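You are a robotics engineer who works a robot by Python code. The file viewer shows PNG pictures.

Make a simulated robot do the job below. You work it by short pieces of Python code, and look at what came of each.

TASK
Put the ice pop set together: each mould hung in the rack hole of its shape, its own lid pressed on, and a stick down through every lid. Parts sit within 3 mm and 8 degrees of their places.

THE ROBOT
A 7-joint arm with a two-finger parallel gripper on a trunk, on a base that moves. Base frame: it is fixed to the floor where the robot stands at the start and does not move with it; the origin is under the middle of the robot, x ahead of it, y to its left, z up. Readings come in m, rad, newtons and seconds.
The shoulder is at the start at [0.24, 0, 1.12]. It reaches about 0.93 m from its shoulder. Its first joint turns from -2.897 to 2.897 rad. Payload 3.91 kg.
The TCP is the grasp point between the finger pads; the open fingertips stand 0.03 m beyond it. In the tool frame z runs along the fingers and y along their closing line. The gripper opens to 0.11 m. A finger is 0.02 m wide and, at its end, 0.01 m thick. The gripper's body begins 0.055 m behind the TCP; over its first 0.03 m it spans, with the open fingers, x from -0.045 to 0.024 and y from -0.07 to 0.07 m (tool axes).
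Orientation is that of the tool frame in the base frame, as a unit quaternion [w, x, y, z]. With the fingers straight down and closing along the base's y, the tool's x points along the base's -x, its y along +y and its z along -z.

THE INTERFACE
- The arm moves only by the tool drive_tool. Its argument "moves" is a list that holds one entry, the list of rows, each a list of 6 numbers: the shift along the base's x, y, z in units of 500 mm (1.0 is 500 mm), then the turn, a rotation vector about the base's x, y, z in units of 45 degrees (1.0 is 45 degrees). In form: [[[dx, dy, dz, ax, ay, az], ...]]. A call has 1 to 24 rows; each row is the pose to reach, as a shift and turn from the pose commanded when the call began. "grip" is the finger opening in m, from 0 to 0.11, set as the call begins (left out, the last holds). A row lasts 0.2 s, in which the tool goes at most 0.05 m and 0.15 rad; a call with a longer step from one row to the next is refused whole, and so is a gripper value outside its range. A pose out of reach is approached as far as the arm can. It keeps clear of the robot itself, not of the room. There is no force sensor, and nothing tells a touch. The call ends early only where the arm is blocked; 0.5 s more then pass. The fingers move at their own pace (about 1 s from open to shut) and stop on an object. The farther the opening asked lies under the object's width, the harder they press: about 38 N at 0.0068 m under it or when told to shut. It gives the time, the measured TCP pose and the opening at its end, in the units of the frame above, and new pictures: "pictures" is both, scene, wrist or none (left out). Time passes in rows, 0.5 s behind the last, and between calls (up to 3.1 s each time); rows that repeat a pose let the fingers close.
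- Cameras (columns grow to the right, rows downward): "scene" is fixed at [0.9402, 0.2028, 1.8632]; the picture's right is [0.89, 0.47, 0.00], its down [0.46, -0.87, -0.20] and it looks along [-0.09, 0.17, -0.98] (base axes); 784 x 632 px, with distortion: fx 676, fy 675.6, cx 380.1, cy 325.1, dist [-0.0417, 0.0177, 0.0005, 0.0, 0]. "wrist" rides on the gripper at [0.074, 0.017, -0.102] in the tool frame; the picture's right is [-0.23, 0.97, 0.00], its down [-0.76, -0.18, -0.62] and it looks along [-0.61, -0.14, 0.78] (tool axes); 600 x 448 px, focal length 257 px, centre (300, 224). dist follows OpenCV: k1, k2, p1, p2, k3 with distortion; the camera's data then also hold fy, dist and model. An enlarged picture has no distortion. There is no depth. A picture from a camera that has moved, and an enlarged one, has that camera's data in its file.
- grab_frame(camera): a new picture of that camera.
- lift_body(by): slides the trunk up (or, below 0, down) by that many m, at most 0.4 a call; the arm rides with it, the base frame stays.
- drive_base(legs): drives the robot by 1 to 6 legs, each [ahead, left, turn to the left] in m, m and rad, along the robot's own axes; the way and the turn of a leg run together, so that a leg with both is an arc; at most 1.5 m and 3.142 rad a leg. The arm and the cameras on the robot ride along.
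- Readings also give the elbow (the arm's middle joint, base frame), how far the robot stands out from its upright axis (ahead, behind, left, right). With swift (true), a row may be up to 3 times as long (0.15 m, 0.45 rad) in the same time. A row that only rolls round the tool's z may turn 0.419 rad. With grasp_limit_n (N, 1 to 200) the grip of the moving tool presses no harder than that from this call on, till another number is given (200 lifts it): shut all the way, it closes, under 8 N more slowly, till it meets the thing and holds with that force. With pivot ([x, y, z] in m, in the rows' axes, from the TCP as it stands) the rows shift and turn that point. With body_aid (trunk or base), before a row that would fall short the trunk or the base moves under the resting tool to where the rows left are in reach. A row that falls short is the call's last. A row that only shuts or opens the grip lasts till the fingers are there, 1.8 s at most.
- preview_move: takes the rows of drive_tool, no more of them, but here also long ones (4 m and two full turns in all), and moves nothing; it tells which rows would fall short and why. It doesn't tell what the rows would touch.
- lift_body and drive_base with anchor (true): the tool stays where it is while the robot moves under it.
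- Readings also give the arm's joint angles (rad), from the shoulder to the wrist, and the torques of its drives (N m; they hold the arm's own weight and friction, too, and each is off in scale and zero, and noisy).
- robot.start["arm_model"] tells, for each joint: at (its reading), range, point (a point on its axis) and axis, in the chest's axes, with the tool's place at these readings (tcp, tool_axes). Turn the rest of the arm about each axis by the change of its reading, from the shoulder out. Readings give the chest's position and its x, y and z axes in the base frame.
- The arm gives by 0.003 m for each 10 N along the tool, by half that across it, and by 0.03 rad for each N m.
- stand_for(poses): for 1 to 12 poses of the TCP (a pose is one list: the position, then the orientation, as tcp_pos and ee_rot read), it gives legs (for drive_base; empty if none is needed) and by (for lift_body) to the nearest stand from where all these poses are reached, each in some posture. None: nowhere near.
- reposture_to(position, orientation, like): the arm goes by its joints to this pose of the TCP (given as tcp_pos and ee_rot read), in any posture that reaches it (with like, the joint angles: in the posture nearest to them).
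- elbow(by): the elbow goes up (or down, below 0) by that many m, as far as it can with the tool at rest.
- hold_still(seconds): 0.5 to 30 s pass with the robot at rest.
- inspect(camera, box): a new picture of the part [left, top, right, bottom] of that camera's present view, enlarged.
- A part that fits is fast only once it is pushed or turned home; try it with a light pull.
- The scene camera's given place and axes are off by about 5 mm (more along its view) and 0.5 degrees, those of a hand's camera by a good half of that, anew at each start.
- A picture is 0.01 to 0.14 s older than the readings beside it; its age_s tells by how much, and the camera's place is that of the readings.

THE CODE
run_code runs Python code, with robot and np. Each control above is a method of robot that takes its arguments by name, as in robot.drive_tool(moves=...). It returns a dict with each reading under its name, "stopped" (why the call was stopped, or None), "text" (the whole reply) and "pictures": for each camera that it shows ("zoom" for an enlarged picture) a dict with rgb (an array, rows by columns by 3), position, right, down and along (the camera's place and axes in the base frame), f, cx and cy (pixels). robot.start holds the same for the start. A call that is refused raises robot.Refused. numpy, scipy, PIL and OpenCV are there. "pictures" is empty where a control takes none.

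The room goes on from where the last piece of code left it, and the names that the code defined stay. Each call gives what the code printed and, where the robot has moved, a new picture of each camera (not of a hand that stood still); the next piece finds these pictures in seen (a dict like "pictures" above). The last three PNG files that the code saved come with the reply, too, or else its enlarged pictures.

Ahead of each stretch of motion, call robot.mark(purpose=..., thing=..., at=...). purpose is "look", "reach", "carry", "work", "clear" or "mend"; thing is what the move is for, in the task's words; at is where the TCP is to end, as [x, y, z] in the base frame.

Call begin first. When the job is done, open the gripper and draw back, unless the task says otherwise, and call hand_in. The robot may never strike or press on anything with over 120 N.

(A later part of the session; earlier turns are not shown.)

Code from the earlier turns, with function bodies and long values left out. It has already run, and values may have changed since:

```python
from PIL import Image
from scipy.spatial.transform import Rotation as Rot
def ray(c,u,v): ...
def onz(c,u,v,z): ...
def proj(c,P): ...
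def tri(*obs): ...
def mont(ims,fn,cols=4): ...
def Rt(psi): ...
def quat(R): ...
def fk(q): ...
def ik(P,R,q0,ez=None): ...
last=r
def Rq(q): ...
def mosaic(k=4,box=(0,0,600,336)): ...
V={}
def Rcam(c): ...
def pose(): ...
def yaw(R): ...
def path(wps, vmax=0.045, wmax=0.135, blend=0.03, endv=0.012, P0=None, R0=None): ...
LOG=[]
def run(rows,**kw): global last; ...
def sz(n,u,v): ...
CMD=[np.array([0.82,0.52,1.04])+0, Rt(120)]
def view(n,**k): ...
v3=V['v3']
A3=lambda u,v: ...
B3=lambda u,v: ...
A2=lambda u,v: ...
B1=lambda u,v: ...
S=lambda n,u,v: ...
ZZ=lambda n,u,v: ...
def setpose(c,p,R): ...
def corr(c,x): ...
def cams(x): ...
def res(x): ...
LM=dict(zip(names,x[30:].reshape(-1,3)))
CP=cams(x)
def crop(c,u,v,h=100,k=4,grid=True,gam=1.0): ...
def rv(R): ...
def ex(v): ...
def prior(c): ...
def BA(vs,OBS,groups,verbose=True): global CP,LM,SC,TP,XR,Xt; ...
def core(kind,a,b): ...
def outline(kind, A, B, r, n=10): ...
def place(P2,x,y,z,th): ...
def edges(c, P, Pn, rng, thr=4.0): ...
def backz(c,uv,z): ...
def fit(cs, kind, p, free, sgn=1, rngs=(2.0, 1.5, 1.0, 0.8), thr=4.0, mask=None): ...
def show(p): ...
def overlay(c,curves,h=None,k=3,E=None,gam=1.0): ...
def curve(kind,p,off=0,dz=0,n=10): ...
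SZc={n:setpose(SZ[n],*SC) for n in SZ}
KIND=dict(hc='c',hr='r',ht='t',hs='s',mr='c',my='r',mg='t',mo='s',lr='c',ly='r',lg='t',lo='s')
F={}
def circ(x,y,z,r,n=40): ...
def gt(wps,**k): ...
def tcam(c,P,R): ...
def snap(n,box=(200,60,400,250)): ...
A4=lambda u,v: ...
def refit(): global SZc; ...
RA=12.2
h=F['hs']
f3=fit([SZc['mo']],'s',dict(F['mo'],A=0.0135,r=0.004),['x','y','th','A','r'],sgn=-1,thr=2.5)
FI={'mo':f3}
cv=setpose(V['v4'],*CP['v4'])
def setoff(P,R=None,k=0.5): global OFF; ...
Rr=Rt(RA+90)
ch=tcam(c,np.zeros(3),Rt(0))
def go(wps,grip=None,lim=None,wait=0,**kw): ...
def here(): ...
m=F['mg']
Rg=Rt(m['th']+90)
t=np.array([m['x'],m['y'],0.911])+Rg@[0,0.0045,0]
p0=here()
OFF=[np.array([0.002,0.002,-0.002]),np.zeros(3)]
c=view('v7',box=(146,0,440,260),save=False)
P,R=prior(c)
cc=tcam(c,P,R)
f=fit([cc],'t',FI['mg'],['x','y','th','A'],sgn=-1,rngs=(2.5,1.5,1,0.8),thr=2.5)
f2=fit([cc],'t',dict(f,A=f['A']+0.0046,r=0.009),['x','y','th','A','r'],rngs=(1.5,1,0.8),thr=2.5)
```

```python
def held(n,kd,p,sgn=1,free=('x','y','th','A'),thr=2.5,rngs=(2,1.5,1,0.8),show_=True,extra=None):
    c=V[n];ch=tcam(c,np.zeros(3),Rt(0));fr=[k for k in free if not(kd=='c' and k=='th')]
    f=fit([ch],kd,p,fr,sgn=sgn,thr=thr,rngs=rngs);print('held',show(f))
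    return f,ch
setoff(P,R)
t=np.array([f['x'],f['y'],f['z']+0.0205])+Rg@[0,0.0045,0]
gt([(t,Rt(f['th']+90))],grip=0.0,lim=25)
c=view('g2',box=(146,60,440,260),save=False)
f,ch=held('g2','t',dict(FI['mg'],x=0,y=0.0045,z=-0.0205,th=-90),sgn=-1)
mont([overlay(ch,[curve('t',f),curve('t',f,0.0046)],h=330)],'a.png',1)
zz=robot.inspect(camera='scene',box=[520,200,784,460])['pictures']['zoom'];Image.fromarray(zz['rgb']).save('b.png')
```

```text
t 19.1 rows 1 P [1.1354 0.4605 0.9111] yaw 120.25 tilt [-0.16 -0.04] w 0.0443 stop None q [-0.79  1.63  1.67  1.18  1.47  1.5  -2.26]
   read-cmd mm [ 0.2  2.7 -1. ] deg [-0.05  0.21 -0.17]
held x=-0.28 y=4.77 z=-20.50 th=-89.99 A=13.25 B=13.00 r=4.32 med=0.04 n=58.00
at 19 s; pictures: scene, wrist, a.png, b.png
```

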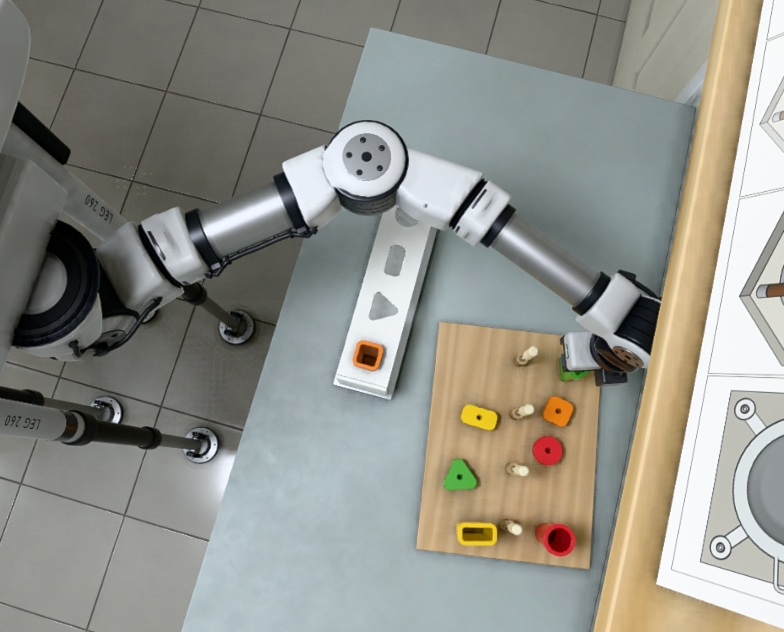

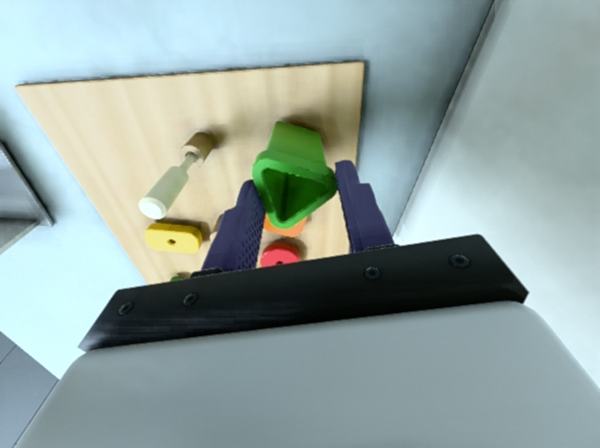

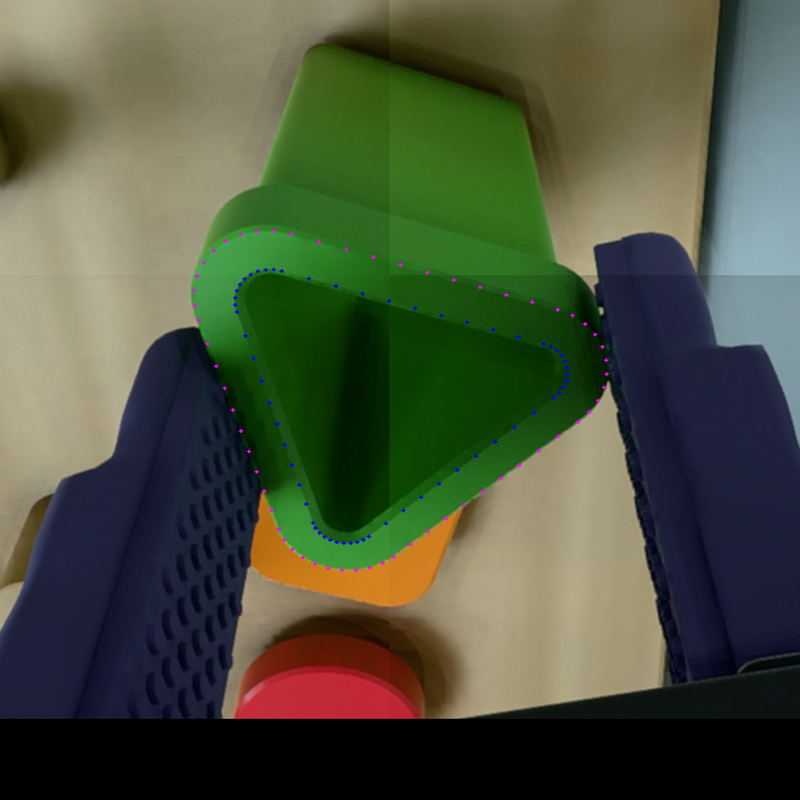

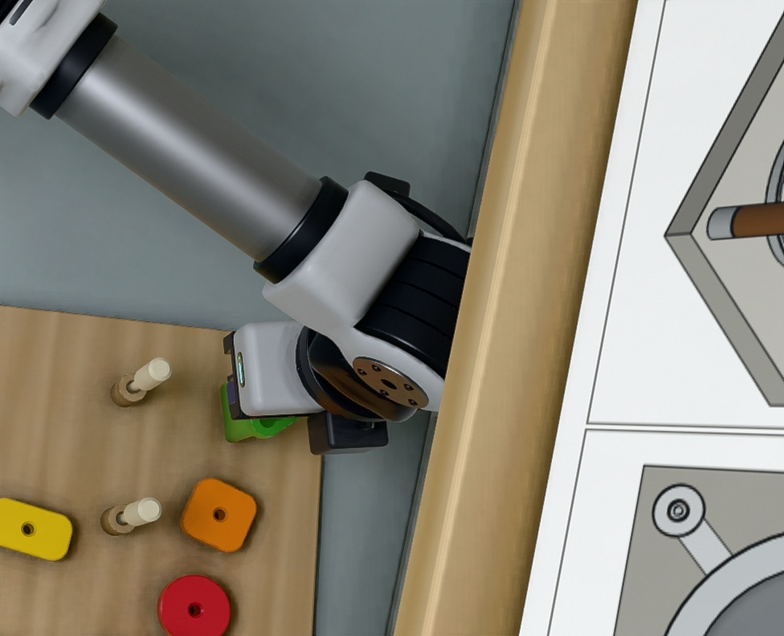

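```python
def hv(f): return np.array([f['x'],-f['y'],-f['z']])   # held fit -> tool frame
HG=hv(f);h=F['ht'];t=np.array([h['x'],h['y'],0.8946])-Rr@HG
robot.mark(purpose='carry',thing='green triangular mould',at=list(t))
p0=here();OFF=[np.array([0.001,0.003,-0.0005]),np.zeros(3)]
gt([([p0[0],p0[1],0.945],None),([1.055,0.505,0.96],None),([0.94,0.45,1.008],Rt(110)),([t[0]+0.008,t[1],1.008],Rr),([t[0],t[1],0.998],None)],blend=0.02)
c=view('v8',box=(146,0,440,260),save=False);P,R=prior(c);print(P,yaw(R),(P-t)*1000)
cc=tcam(c,P,R)
f,ch=held('v8','t',f,sgn=-1)
mont([overlay(cc,[curve(KIND[n],F[n],0,-0.001) for n in['ht','hr']],h=400,k=0.7,gam=2)],'a.png',1)
```

```text
t 21.7 rows 11 P [0.8375 0.3972 0.9997] yaw 102.34 tilt [ 0.36 -0.29] w 0.0442 stop None q [-1.58  1.76  1.4   2.3   1.31  1.56 -2.31]
   read-cmd mm [-1.5  2.9  1.2] deg [-0.29 -0.36  0.14]
[0.8379 0.3973 0.9999] 102.37942819545599 [-2.0787  0.0431 84.8285]
held x=-0.29 y=4.70 z=-20.50 th=-90.00 A=13.25 B=13.00 r=4.32 med=0.04 n=58.00
at 22 s; pictures: scene, wrist, a.png
```

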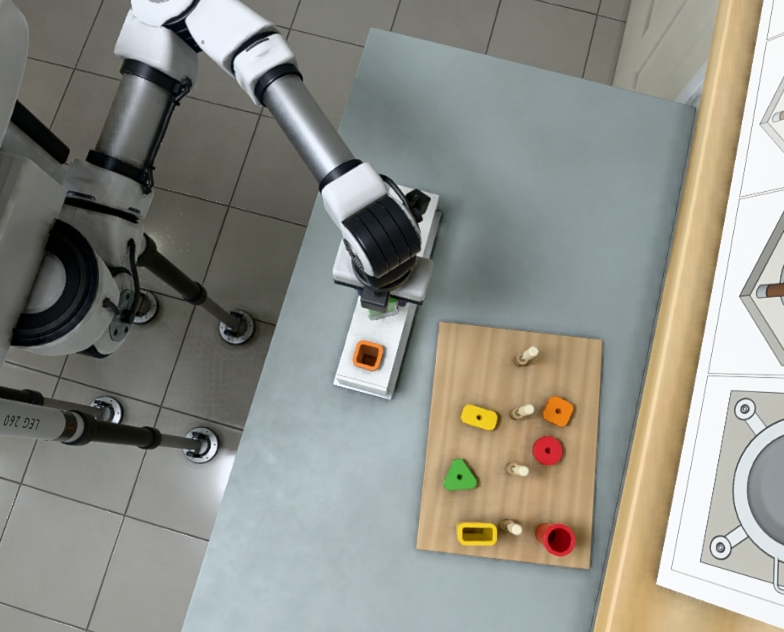

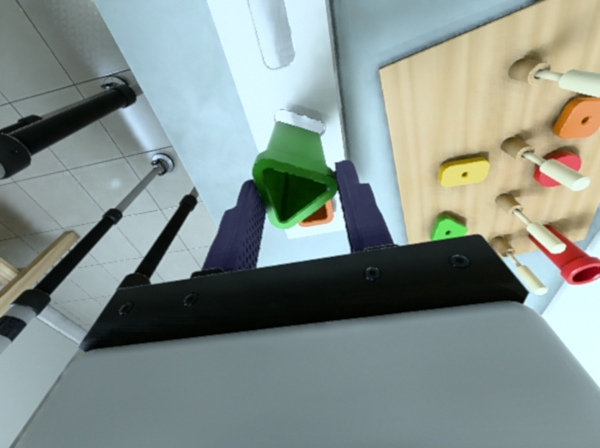

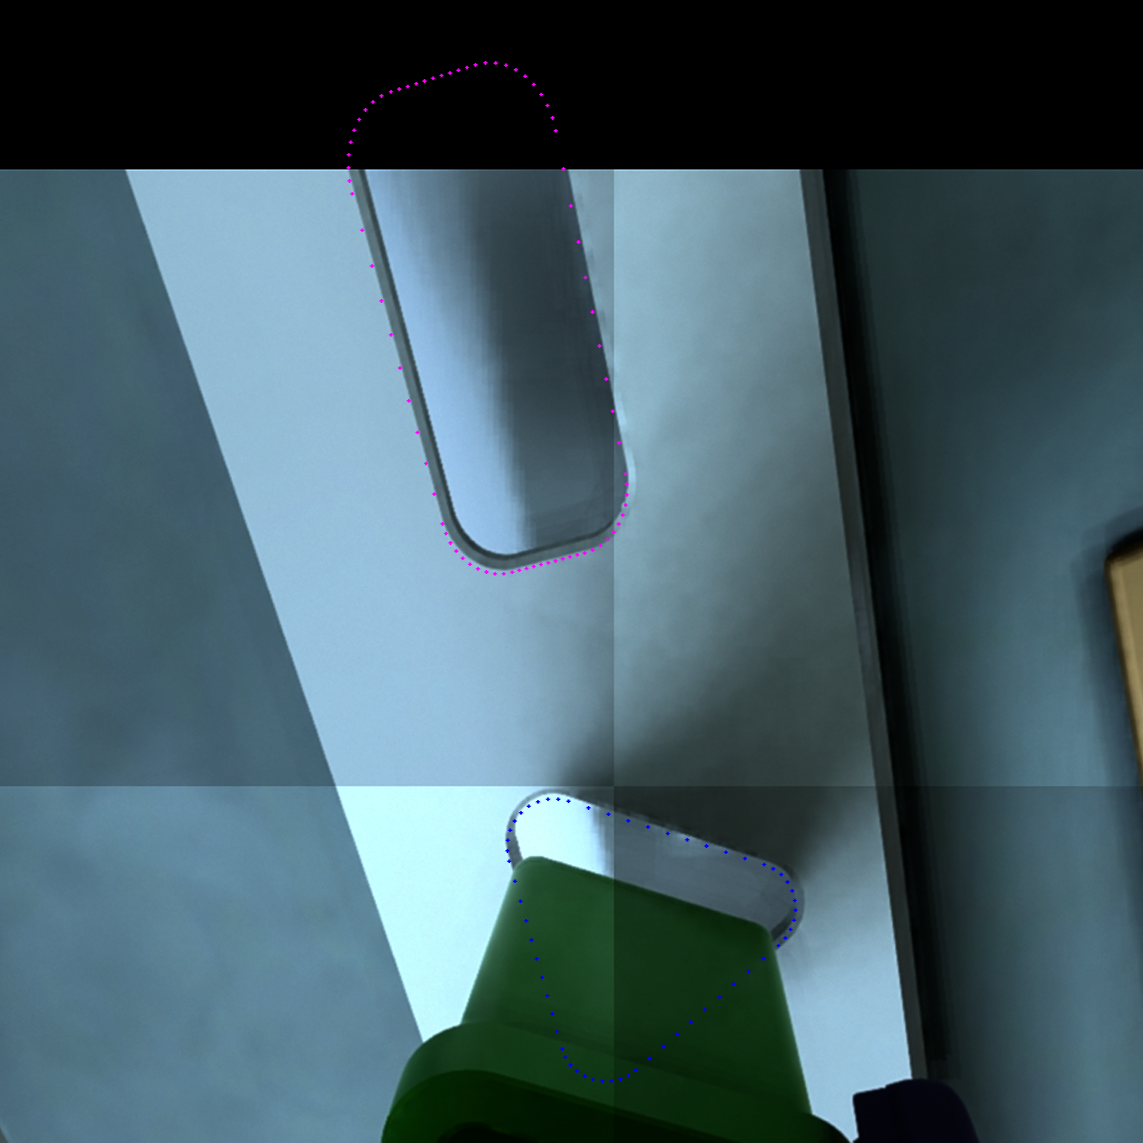

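```python
mid=np.mean([LM[k] for k in['tmp','tpp','tmm','tpm']],0);ax=(LM['tmp']+LM['tpp']-LM['tmm']-LM['tpm']);ax[2]=0;ax/=np.linalg.norm(ax)
HOLE={n:mid+ax*s for n,s in dict(hc=.1125,hr=.0375,ht=-.0375,hs=-.1125).items()};print(HOLE)
setoff(P,R,0.7)
t=HOLE['ht']+[0,0,0.012]-Rr@hv(f)
gt([([t[0],t[1],0.992],Rr),(t,None)],blend=0.003,vmax=0.025,endv=0.006)
c=view('v9',box=(146,0,440,260),save=False);P,R=prior(c);print(P,yaw(R),(P-t)*1000)
f,ch=held('v9','t',f,sgn=-1)
Image.fromarray(c['rgb']).save('a.png')
```

```text
{'hc': array([0.8042, 0.5431, 0.8827]), 'hr': array([0.8201, 0.4698, 0.8827]), 'ht': array([0.836 , 0.3965, 0.8827]), 'hs': array([0.852 , 0.3233, 0.8827])}
t 23.2 rows 6 P [0.8419 0.3973 0.9157] yaw 102.09 tilt [-0.11  0.23] w 0.0442 stop None q [-1.55  1.68  1.62  2.33  1.53  1.46 -2.33]
   read-cmd mm [0.2 2.5 1.9] deg [ 0.04 -0.09  0.02]
[0.8416 0.3976 0.9158] 102.05116779872839 [ 1.0712 -0.195   0.5853]
held x=-0.26 y=4.68 z=-20.50 th=-90.00 A=13.28 B=13.00 r=4.32 med=0.02 n=60.00
at 23 s; pictures: scene, wrist, a.png
```

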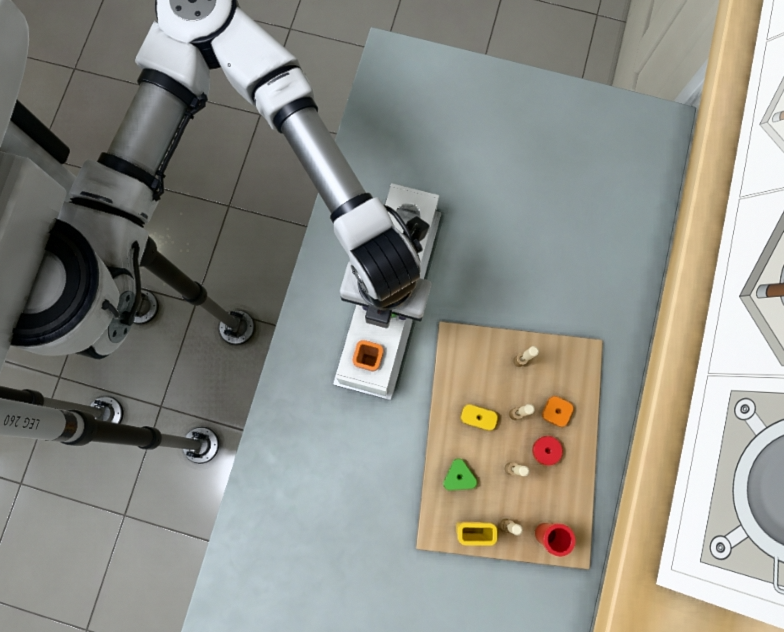

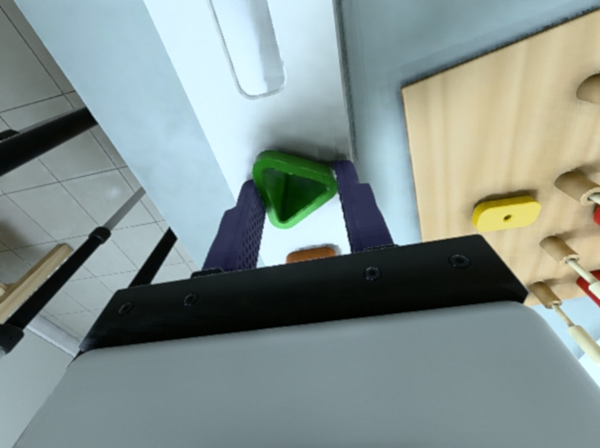

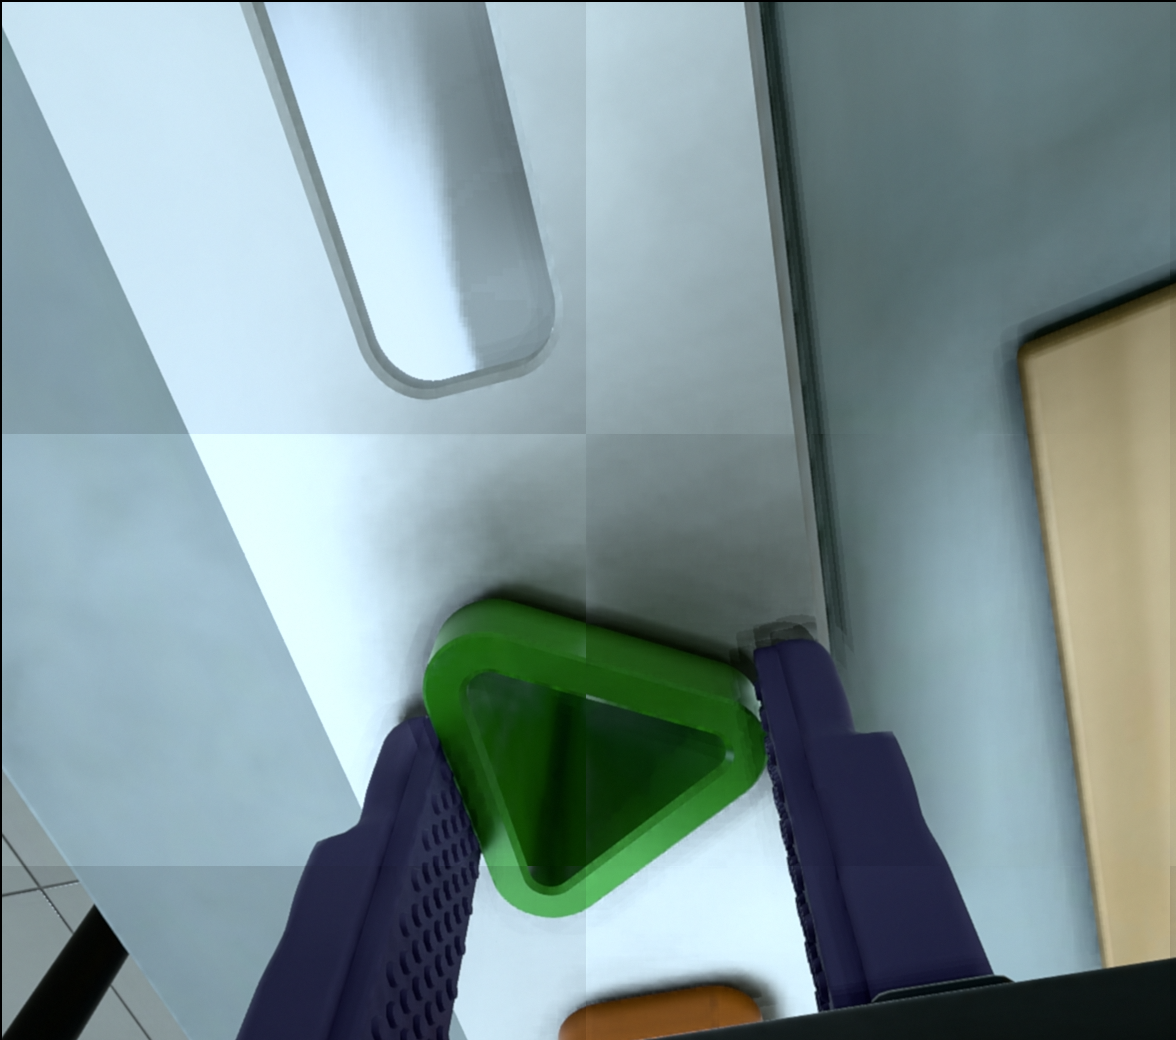

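```python
robot.mark(purpose='clear',thing='green triangular mould',at=list(here()))
go([],grip=0.058,wait=1)
m=F['my'];Rg=Rt(26.55);t=np.array([1.1003,0.1713,0.9115])
robot.mark(purpose='reach',thing='yellow oblong mould',at=list(t))
p0=here();OFF=[np.array([0.001,0.0025,-0.001]),np.zeros(3)]
gt([([p0[0],p0[1],0.96],None),([t[0]-0.005,t[1],0.962],Rg),(t,None)],blend=0.02,endv=0.008,grip=0.05)
c=view('v10',box=(146,0,440,260),save=False);P,R=prior(c);print(P,yaw(R),(P-t)*1000)
cc=tcam(c,P,R);f=fit([cc],'r',FI['my'],['x','y','th','A','B'],sgn=-1,rngs=(2.5,1.5,1,0.8),thr=2.5);print(show(f))
f2=fit([cc],'r',dict(f,A=f['A']+0.0046,B=f['B']+0.0046,r=0.009),['x','y','th','A','B','r'],rngs=(1.5,1,0.8),thr=2.5);print(show(f2))
print('in tool',R.T@(np.array([f[k] for k in 'xyz'])-P)*1000)
mont([overlay(cc,[curve('r',f),curve('r',f2)],h=330)],'a.png',1)
```

```text
t 24.4 rows 1 P [0.841  0.3958 0.9139] yaw 102.02 tilt [0. 0.] w 0.058 stop None q [-1.55  1.67  1.62  2.33  1.54  1.47 -2.34]
   read-cmd mm [-0.7  1.   0.1] deg [-0.19 -0.19 -0.06]
t 27.6 rows 14 P [1.1008 0.1716 0.9138] yaw 26.93 tilt [-0.03  0.11] w 0.0497 stop None q [-0.54  1.63  1.63  1.62  1.51  1.51 -1.32]
   read-cmd mm [1.5 2.8 1.3] deg [0.11 0.03 0.38]
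[1.1004 0.1718 0.9139] 26.88479929866883 [0.1346 0.497  2.3977]
x=1099.30 y=171.63 z=890.97 th=26.55 A=21.77 B=9.79 r=4.84 med=0.04 n=79.00
x=1099.22 y=171.57 z=890.97 th=26.47 A=26.43 B=14.34 r=9.21 med=0.03 n=80.00
in tool [-1.097  -0.3147 22.9251]
at 28 s; pictures: scene, wrist, a.png
```

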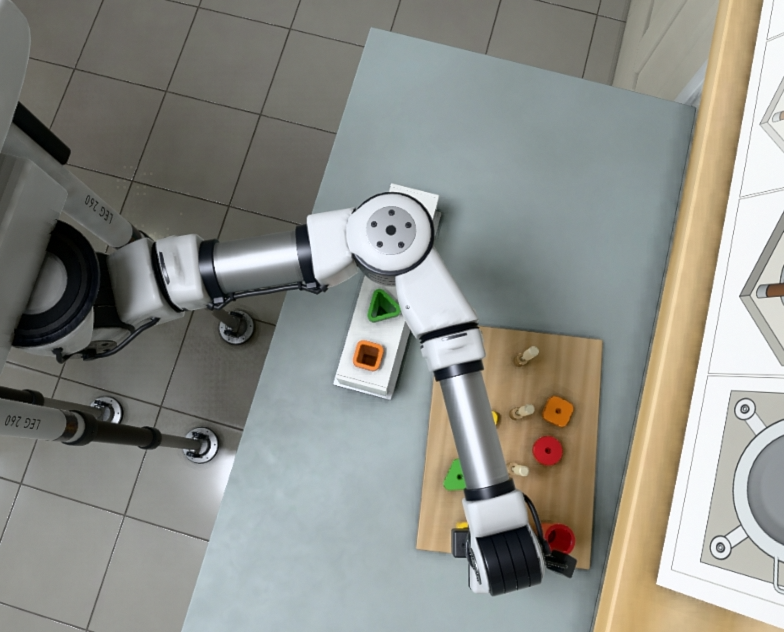

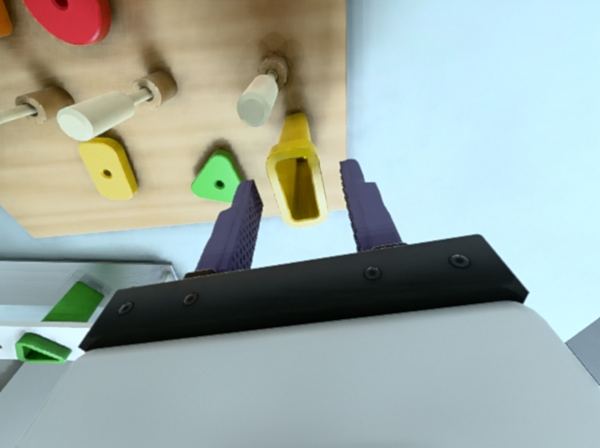

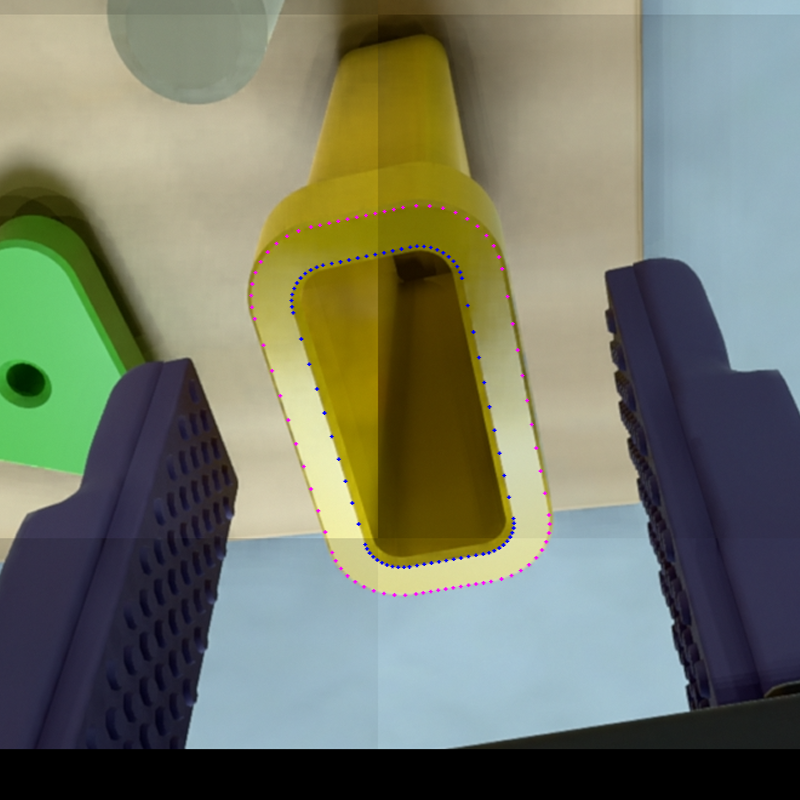

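```python
FI['my'].update(A=0.02175,B=0.00975,r=0.00475)
setoff(P,R)
t=np.array([f['x'],f['y'],f['z']+0.0205])
gt([(t,Rt(f['th']))],grip=0.0,lim=25)
c=view('g3',box=(146,60,440,260),save=False)
f,ch=held('g3','r',dict(FI['my'],x=0,y=0,z=-0.0205,th=0),sgn=-1,free=('x','y','th','z'))
assert 0.024<last['gripper_width']<0.031 and f['med']<0.15
t=HOLE['hr']+[0,0,0.012]-Rr@hv(f)
robot.mark(purpose='carry',thing='yellow oblong mould',at=list(t))
p0=here();OFF=[np.array([-0.001,0.0025,0.001]),np.zeros(3)]
gt([([p0[0]-0.002,p0[1],0.945],None),([1.03,0.22,0.985],Rt(45)),([0.90,0.445,1.012],Rt(95)),([t[0]+0.008,t[1],1.008],Rr),([t[0],t[1],0.998],None)],blend=0.02)
c=view('v11',box=(146,0,440,260),save=False);P,R=prior(c);print(P,yaw(R),(P-t)*1000)
cc=tcam(c,P,R)
f,ch=held('v11','r',f,sgn=-1,free=('x','y','th','z'))
FH={n:dict(F[n],x=HOLE[n][0],y=HOLE[n][1]) for n in HOLE}
mont([overlay(cc,[curve(KIND[n],FH[n],0,-0.001) for n in['hr','hc']],h=400,k=0.7,gam=2)],'a.png',1)
```

```text
t 28.8 rows 1 P [1.0996 0.1719 0.9093] yaw 26.24 tilt [0.09 0.14] w 0.0285 stop None q [-0.55  1.63  1.64  1.63  1.52  1.5  -1.32]
   read-cmd mm [ 1.4  3.3 -0.8] deg [ 0.19 -0.07 -0.15]
held x=0.82 y=0.14 z=-18.56 th=0.19 A=21.75 B=9.75 r=4.75 med=0.03 n=76.00
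t 32.1 rows 14 P [0.8212 0.4672 0.9954] yaw 102.34 tilt [0. 0.] w 0.0279 stop None q [-1.7   1.74  1.42  2.21  1.35  1.59 -2.09]
   read-cmd mm [-0.2  0.6 -1.6] deg [-0.    0.    0.14]
[0.8211 0.4671 0.9958] 102.31963244216409 [ 0.7269 -1.9749 82.587 ]
held x=0.68 y=0.17 z=-18.67 th=0.24 A=21.75 B=9.75 r=4.75 med=0.04 n=74.00
at 32 s; pictures: scene, wrist, a.png
```

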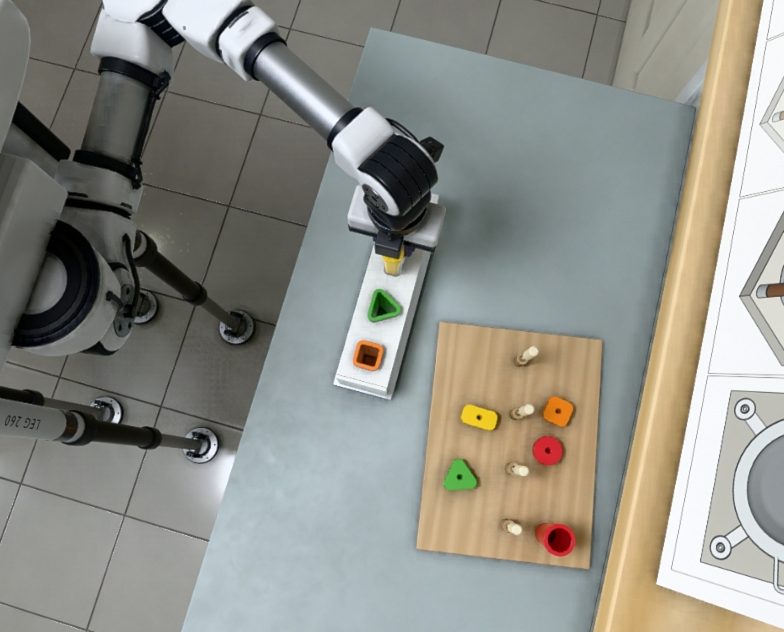

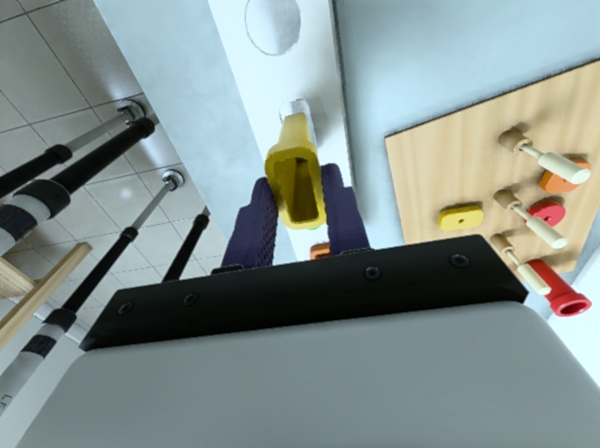

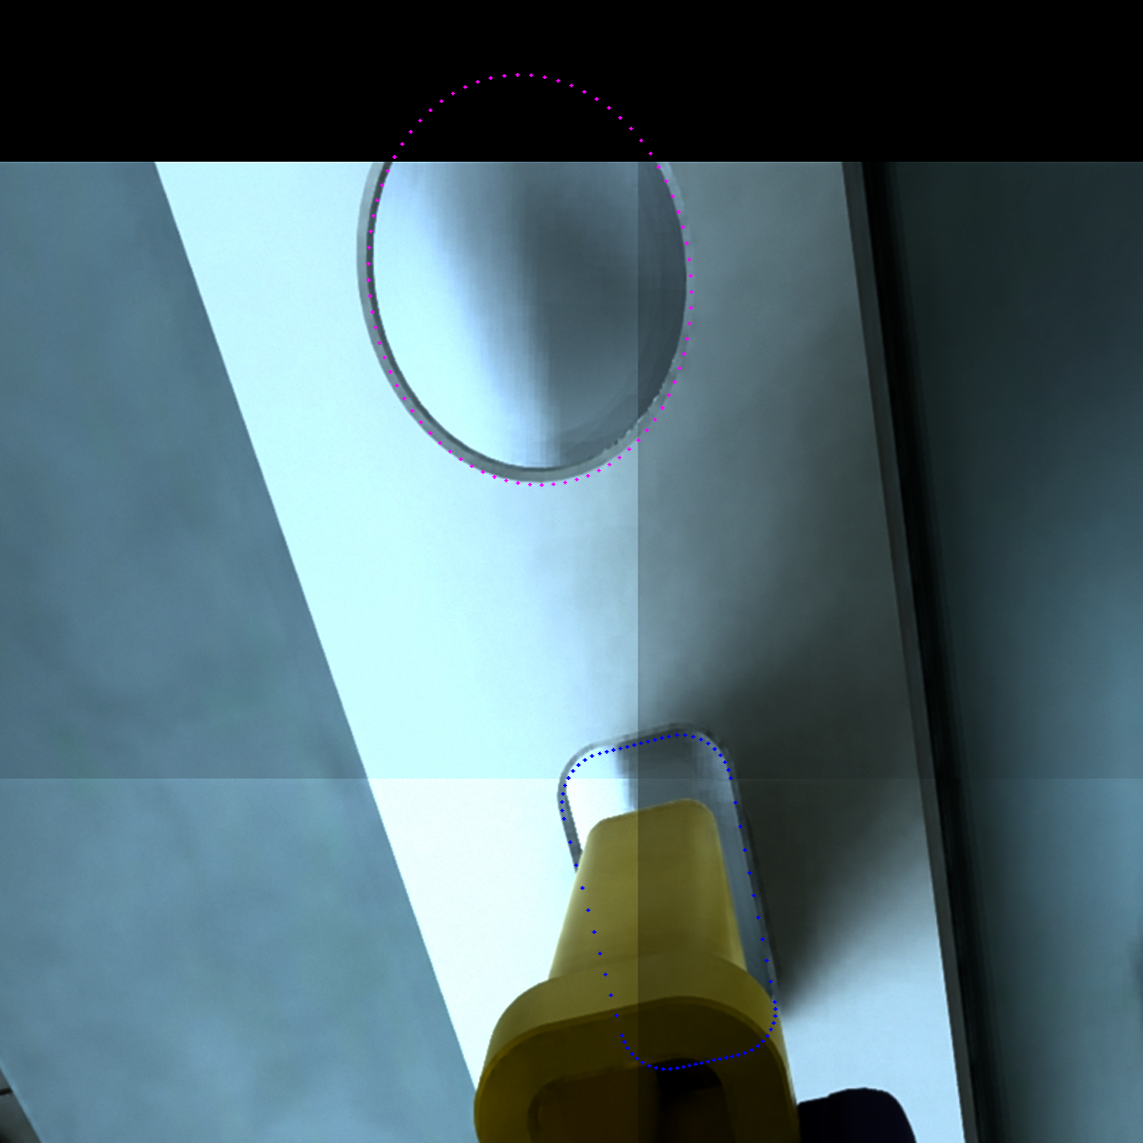

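```python
setoff(P-Rr@[0.0007,0,0],R,0.7)
t=HOLE['hr']+[0,0,0.0126]-Rr@hv(f)
gt([([t[0],t[1],0.991],Rt(RA+90-0.2)),(t,None)],blend=0.003,vmax=0.025,endv=0.006)
c=view('v12',box=(146,0,440,260),save=False);P,R=prior(c);print(P,yaw(R),(P-t)*1000)
f0=f;f,ch=held('v12','r',f,sgn=-1,free=('x','y','th','z'))
Image.fromarray(c['rgb']).save('a.png')
```

```text
t 33.4 rows 5 P [0.8208 0.4702 0.9141] yaw 101.93 tilt [ 0.02 -0.16] w 0.0279 stop None q [-1.69  1.65  1.6   2.22  1.52  1.5  -2.09]
   read-cmd mm [ 0.2  0.8 -1. ] deg [-0.21 -0.02  0.01]
[0.8207 0.4702 0.9143] 101.96325492796822 [0.3126 0.9926 0.3549]
held x=0.77 y=0.12 z=-18.55 th=0.16 A=21.75 B=9.75 r=4.75 med=0.06 n=75.00
at 33 s; pictures: scene, wrist, a.png
```

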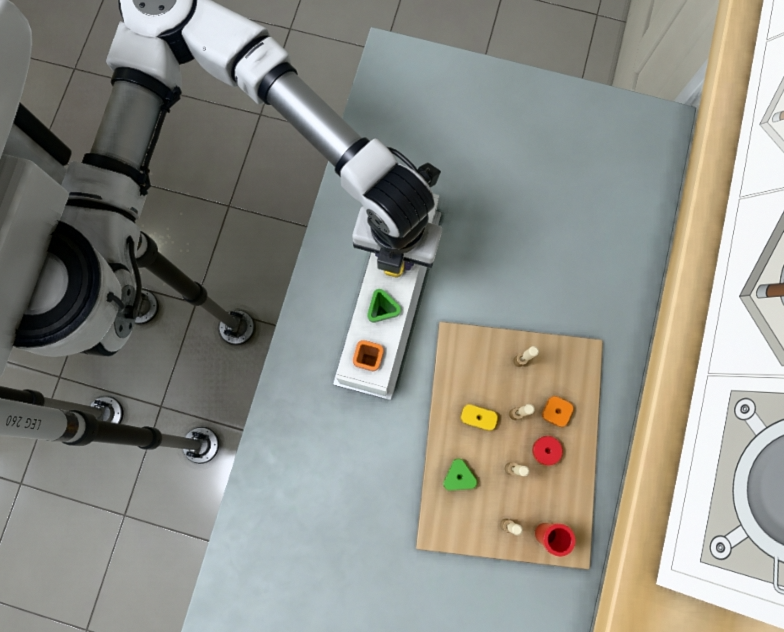

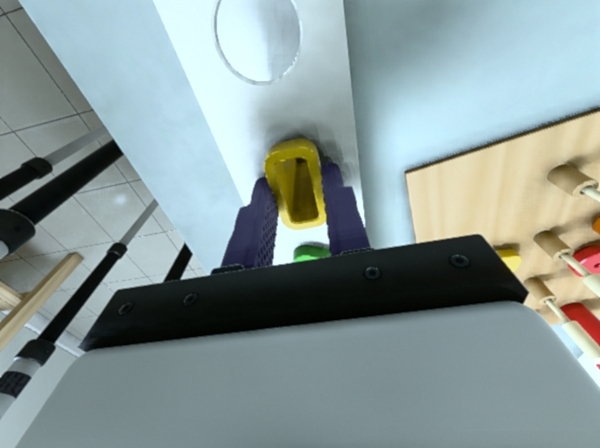

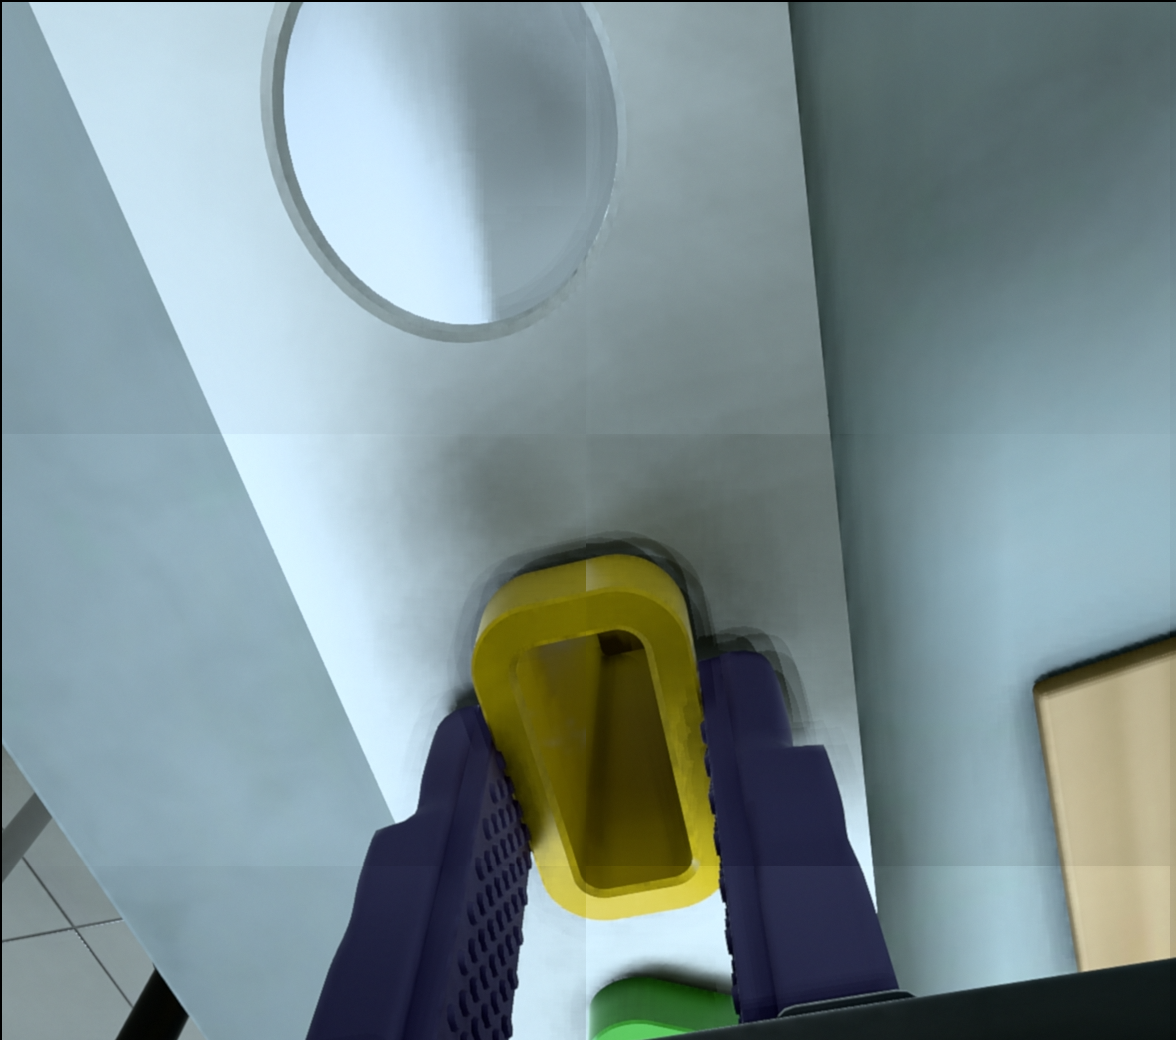

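```python
robot.mark(purpose='clear',thing='yellow oblong mould',at=list(here()))
go([],grip=0.06,wait=1)
t=np.array([1.2044,0.2162,0.9118])
robot.mark(purpose='reach',thing='red round mould',at=list(t))
p0=here();OFF=[np.array([0.001,0.002,0.0]),np.zeros(3)]
W=[([p0[0],p0[1],0.958],None),([t[0],t[1],0.958],Rr),(t,None)]
print(robot.preview_move(moves=[path([(np.array(p)-OFF[0],r_) for p,r_ in W],P0=CMD[0],R0=CMD[1],blend=0.015).tolist()])['text'])
gt(W,blend=0.015,endv=0.008)
c=view('v13',box=(146,0,440,260),save=False);P,R=prior(c);print(P,yaw(R),(P-t)*1000)
cc=tcam(c,P,R);f=fit([cc],'c',FI['mr'],['x','y','A'],sgn=-1,rngs=(2.5,1.5,1,0.8),thr=2.5);print(show(f))
print('in tool',R.T@(np.array([f[k] for k in 'xyz'])-P)*1000)
mont([overlay(cc,[curve('c',f),curve('c',f,0.0046)],h=330)],'a.png',1)
```

```text
t 34.4 rows 1 P [0.8208 0.4702 0.9141] yaw 101.93 tilt [ 0.02 -0.16] w 0.0601 stop None q [-1.69  1.65  1.6   2.22  1.52  1.5  -2.09]
   read-cmd mm [ 0.2  0.8 -1. ] deg [-0.21 -0.02  0.01]
every row is in reach
t 37.9 rows 15 P [1.2044 0.2154 0.9095] yaw 101.93 tilt [ 0.02 -0.16] w 0.0601 stop None q [-0.36  1.62  1.66  1.1   1.48  1.51 -2.3 ]
   read-cmd mm [ 1.   1.2 -2.3] deg [-0.16 -0.02 -0.27]
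[1.2042 0.2162 0.9099] 101.90169880563143 [-0.185  -0.0222 -1.8643]
x=1204.22 y=216.15 z=890.97 th=0.00 A=16.74 B=16.20 r=4.50 med=0.04 n=73.00
in tool [ 0.0146  0.0032 18.963 ]
at 38 s; pictures: scene, wrist, a.png
```

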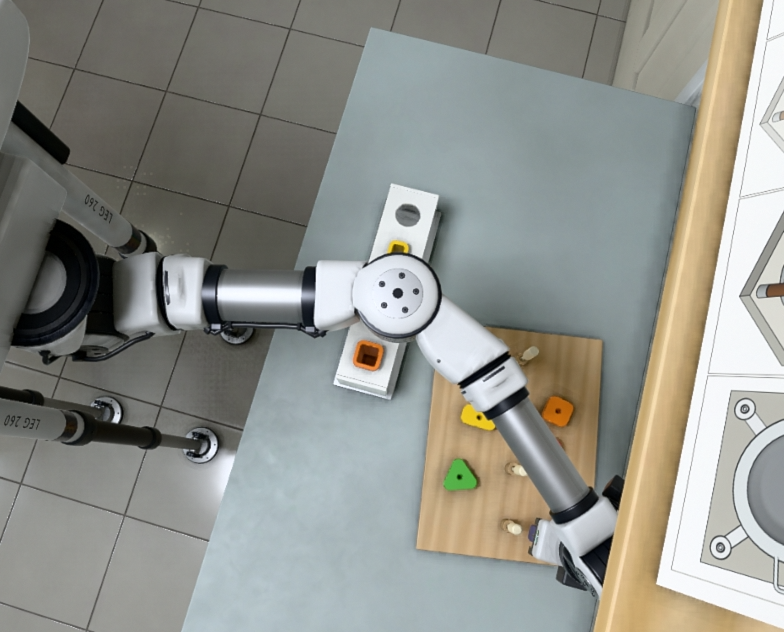

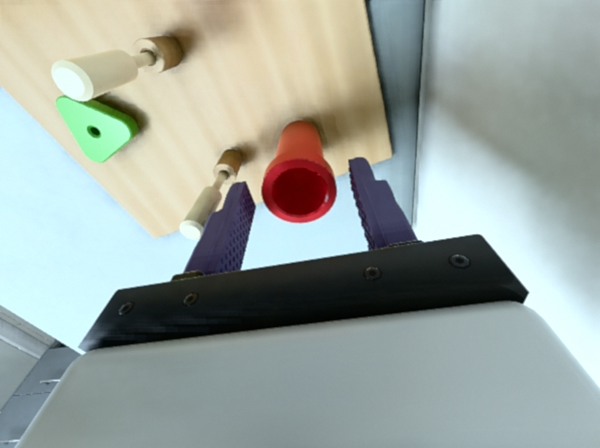

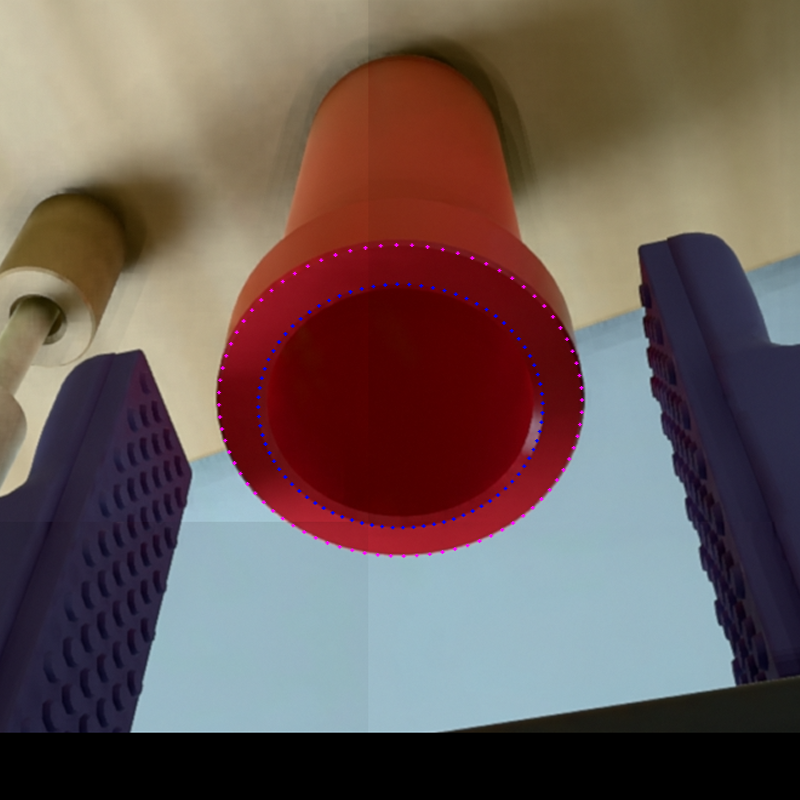

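```python
setoff(P,R)
FI['mr'].update(A=0.01675)
gt([(P+[0,0,0.001],Rr)],grip=0.0,lim=25)
c=view('g4',box=(146,60,440,260),save=False)
f,ch=held('g4','c',dict(FI['mr'],x=0,y=0,z=-0.020,th=0),sgn=-1,free=('x','y','z'))
assert 0.039<last['gripper_width']<0.045 and f['med']<0.15
t=HOLE['hc']+[0,0,0.012]-Rr@hv(f)
robot.mark(purpose='carry',thing='red round mould',at=list(t))
p0=here();OFF=[np.array([0.0,0.0015,-0.0005]),np.zeros(3)]
gt([([p0[0],p0[1],0.935],None),([1.18,0.243,0.958],None),([1.06,0.237,0.96],None),([0.97,0.37,1.005],None),([0.88,0.53,1.012],None),([t[0]+0.008,t[1],1.008],Rr),([t[0],t[1],0.998],None)],blend=0.02,vmax=0.042)
c=view('v14',box=(146,0,440,260),save=False);P,R=prior(c);print(P,yaw(R),(P-t)*1000)
cc=tcam(c,P,R)
f,ch=held('v14','c',f,sgn=-1,free=('x','y','z'))
mont([overlay(cc,[curve('c',FH['hc'],0,-0.001),np.linspace(LM['tmp'],LM['tpp'],20)],h=300,k=0.7,gam=2)],'a.png',1)
```

```text
t 39.0 rows 1 P [1.2042 0.216  0.9121] yaw 102.34 tilt [0. 0.] w 0.0425 stop None q [-0.36  1.62  1.66  1.1   1.48  1.51 -2.31]
   read-cmd mm [ 0.8  1.8 -0.7] deg [-0.06 -0.   -0.01]
held x=-0.14 y=0.12 z=-21.36 th=0.00 A=16.75 B=16.20 r=4.50 med=0.04 n=79.00
t 42.9 rows 17 P [0.8082 0.5434 0.9974] yaw 102.34 tilt [0. 0.] w 0.0425 stop None q [-1.75  1.68  1.42  2.04  1.4   1.66 -1.87]
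   read-cmd mm [ 3.9  1.6 -1.1] deg [-0.    0.    0.14]
[0.8077 0.5428 0.9968] 102.36630567999521 [ 3.4171 -0.4564 80.7545]
held x=-0.14 y=0.13 z=-21.43 th=0.00 A=16.75 B=16.20 r=4.50 med=0.04 n=77.00
at 43 s; pictures: scene, wrist, a.png
```

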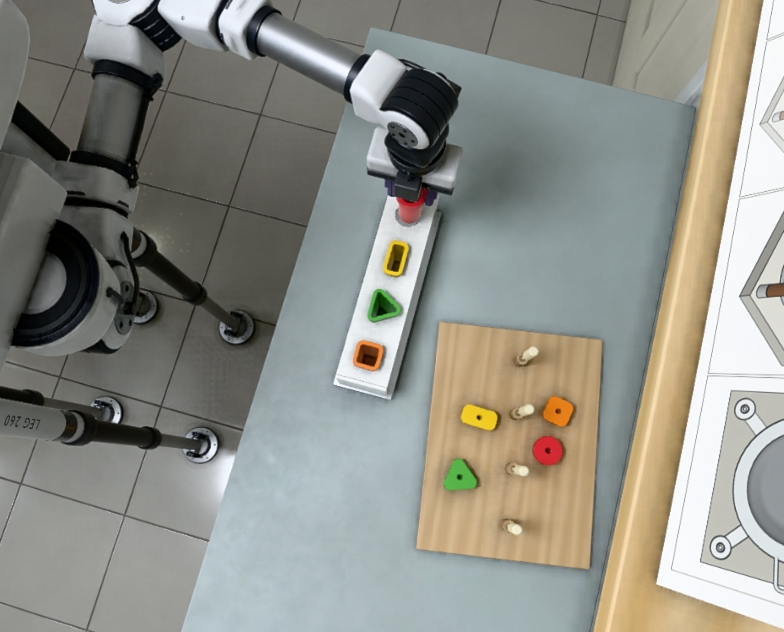

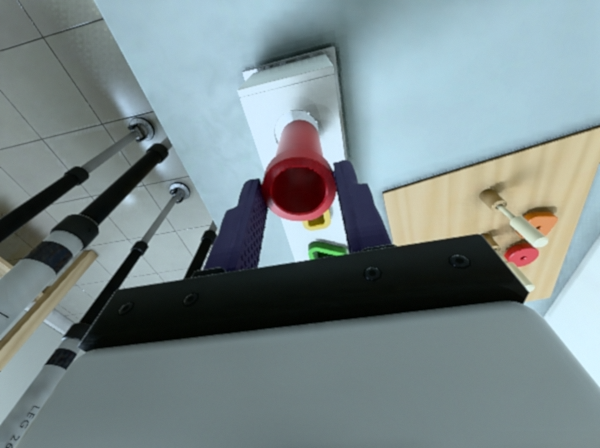

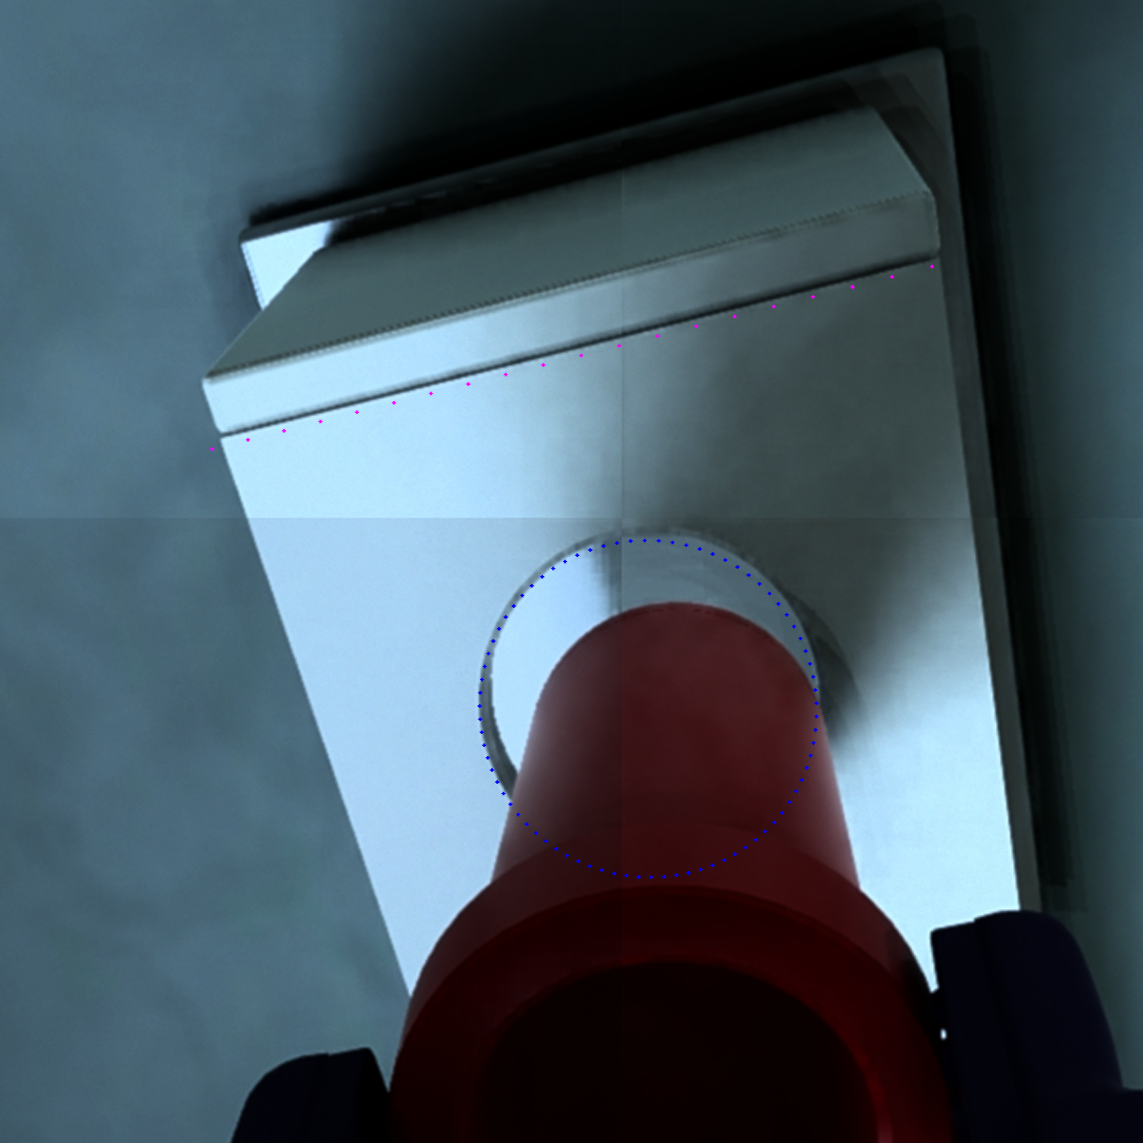

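```python
setoff(P-Rr@[0.0008,0.0011,0],R,0.5)
t=HOLE['hc']+[0,0,0.012]-Rr@hv(f)
gt([([t[0],t[1],0.993],Rr),(t,None)],blend=0.002,vmax=0.025,endv=0.006)
c=view('v15',box=(146,0,440,260),save=False);P,R=prior(c);print(P,yaw(R),(P-t)*1000)
f,ch=held('v15','c',f,sgn=-1,free=('x','y','z'))
cc=tcam(c,P,R)
mont([overlay(cc,[curve('c',FH['hc'],0,-0.001),np.linspace(LM['tmp'],LM['tpp'],20)],h=450,k=0.7,gam=1.3)],'a.png',1)
```

```text
t 44.2 rows 5 P [0.8032 0.5444 0.9171] yaw 101.93 tilt [ 0.27 -0.22] w 0.0425 stop None q [-1.77  1.58  1.58  2.07  1.56  1.55 -1.86]
   read-cmd mm [ 1.4  1.1 -0.7] deg [-0.23 -0.25 -0.19]
[0.8036 0.544  0.9176] 101.92384946692496 [-0.6693  0.748   1.4318]
held x=-0.11 y=0.10 z=-21.36 th=0.00 A=16.75 B=16.20 r=4.50 med=0.04 n=77.00
at 44 s; pictures: scene, wrist, a.png
```

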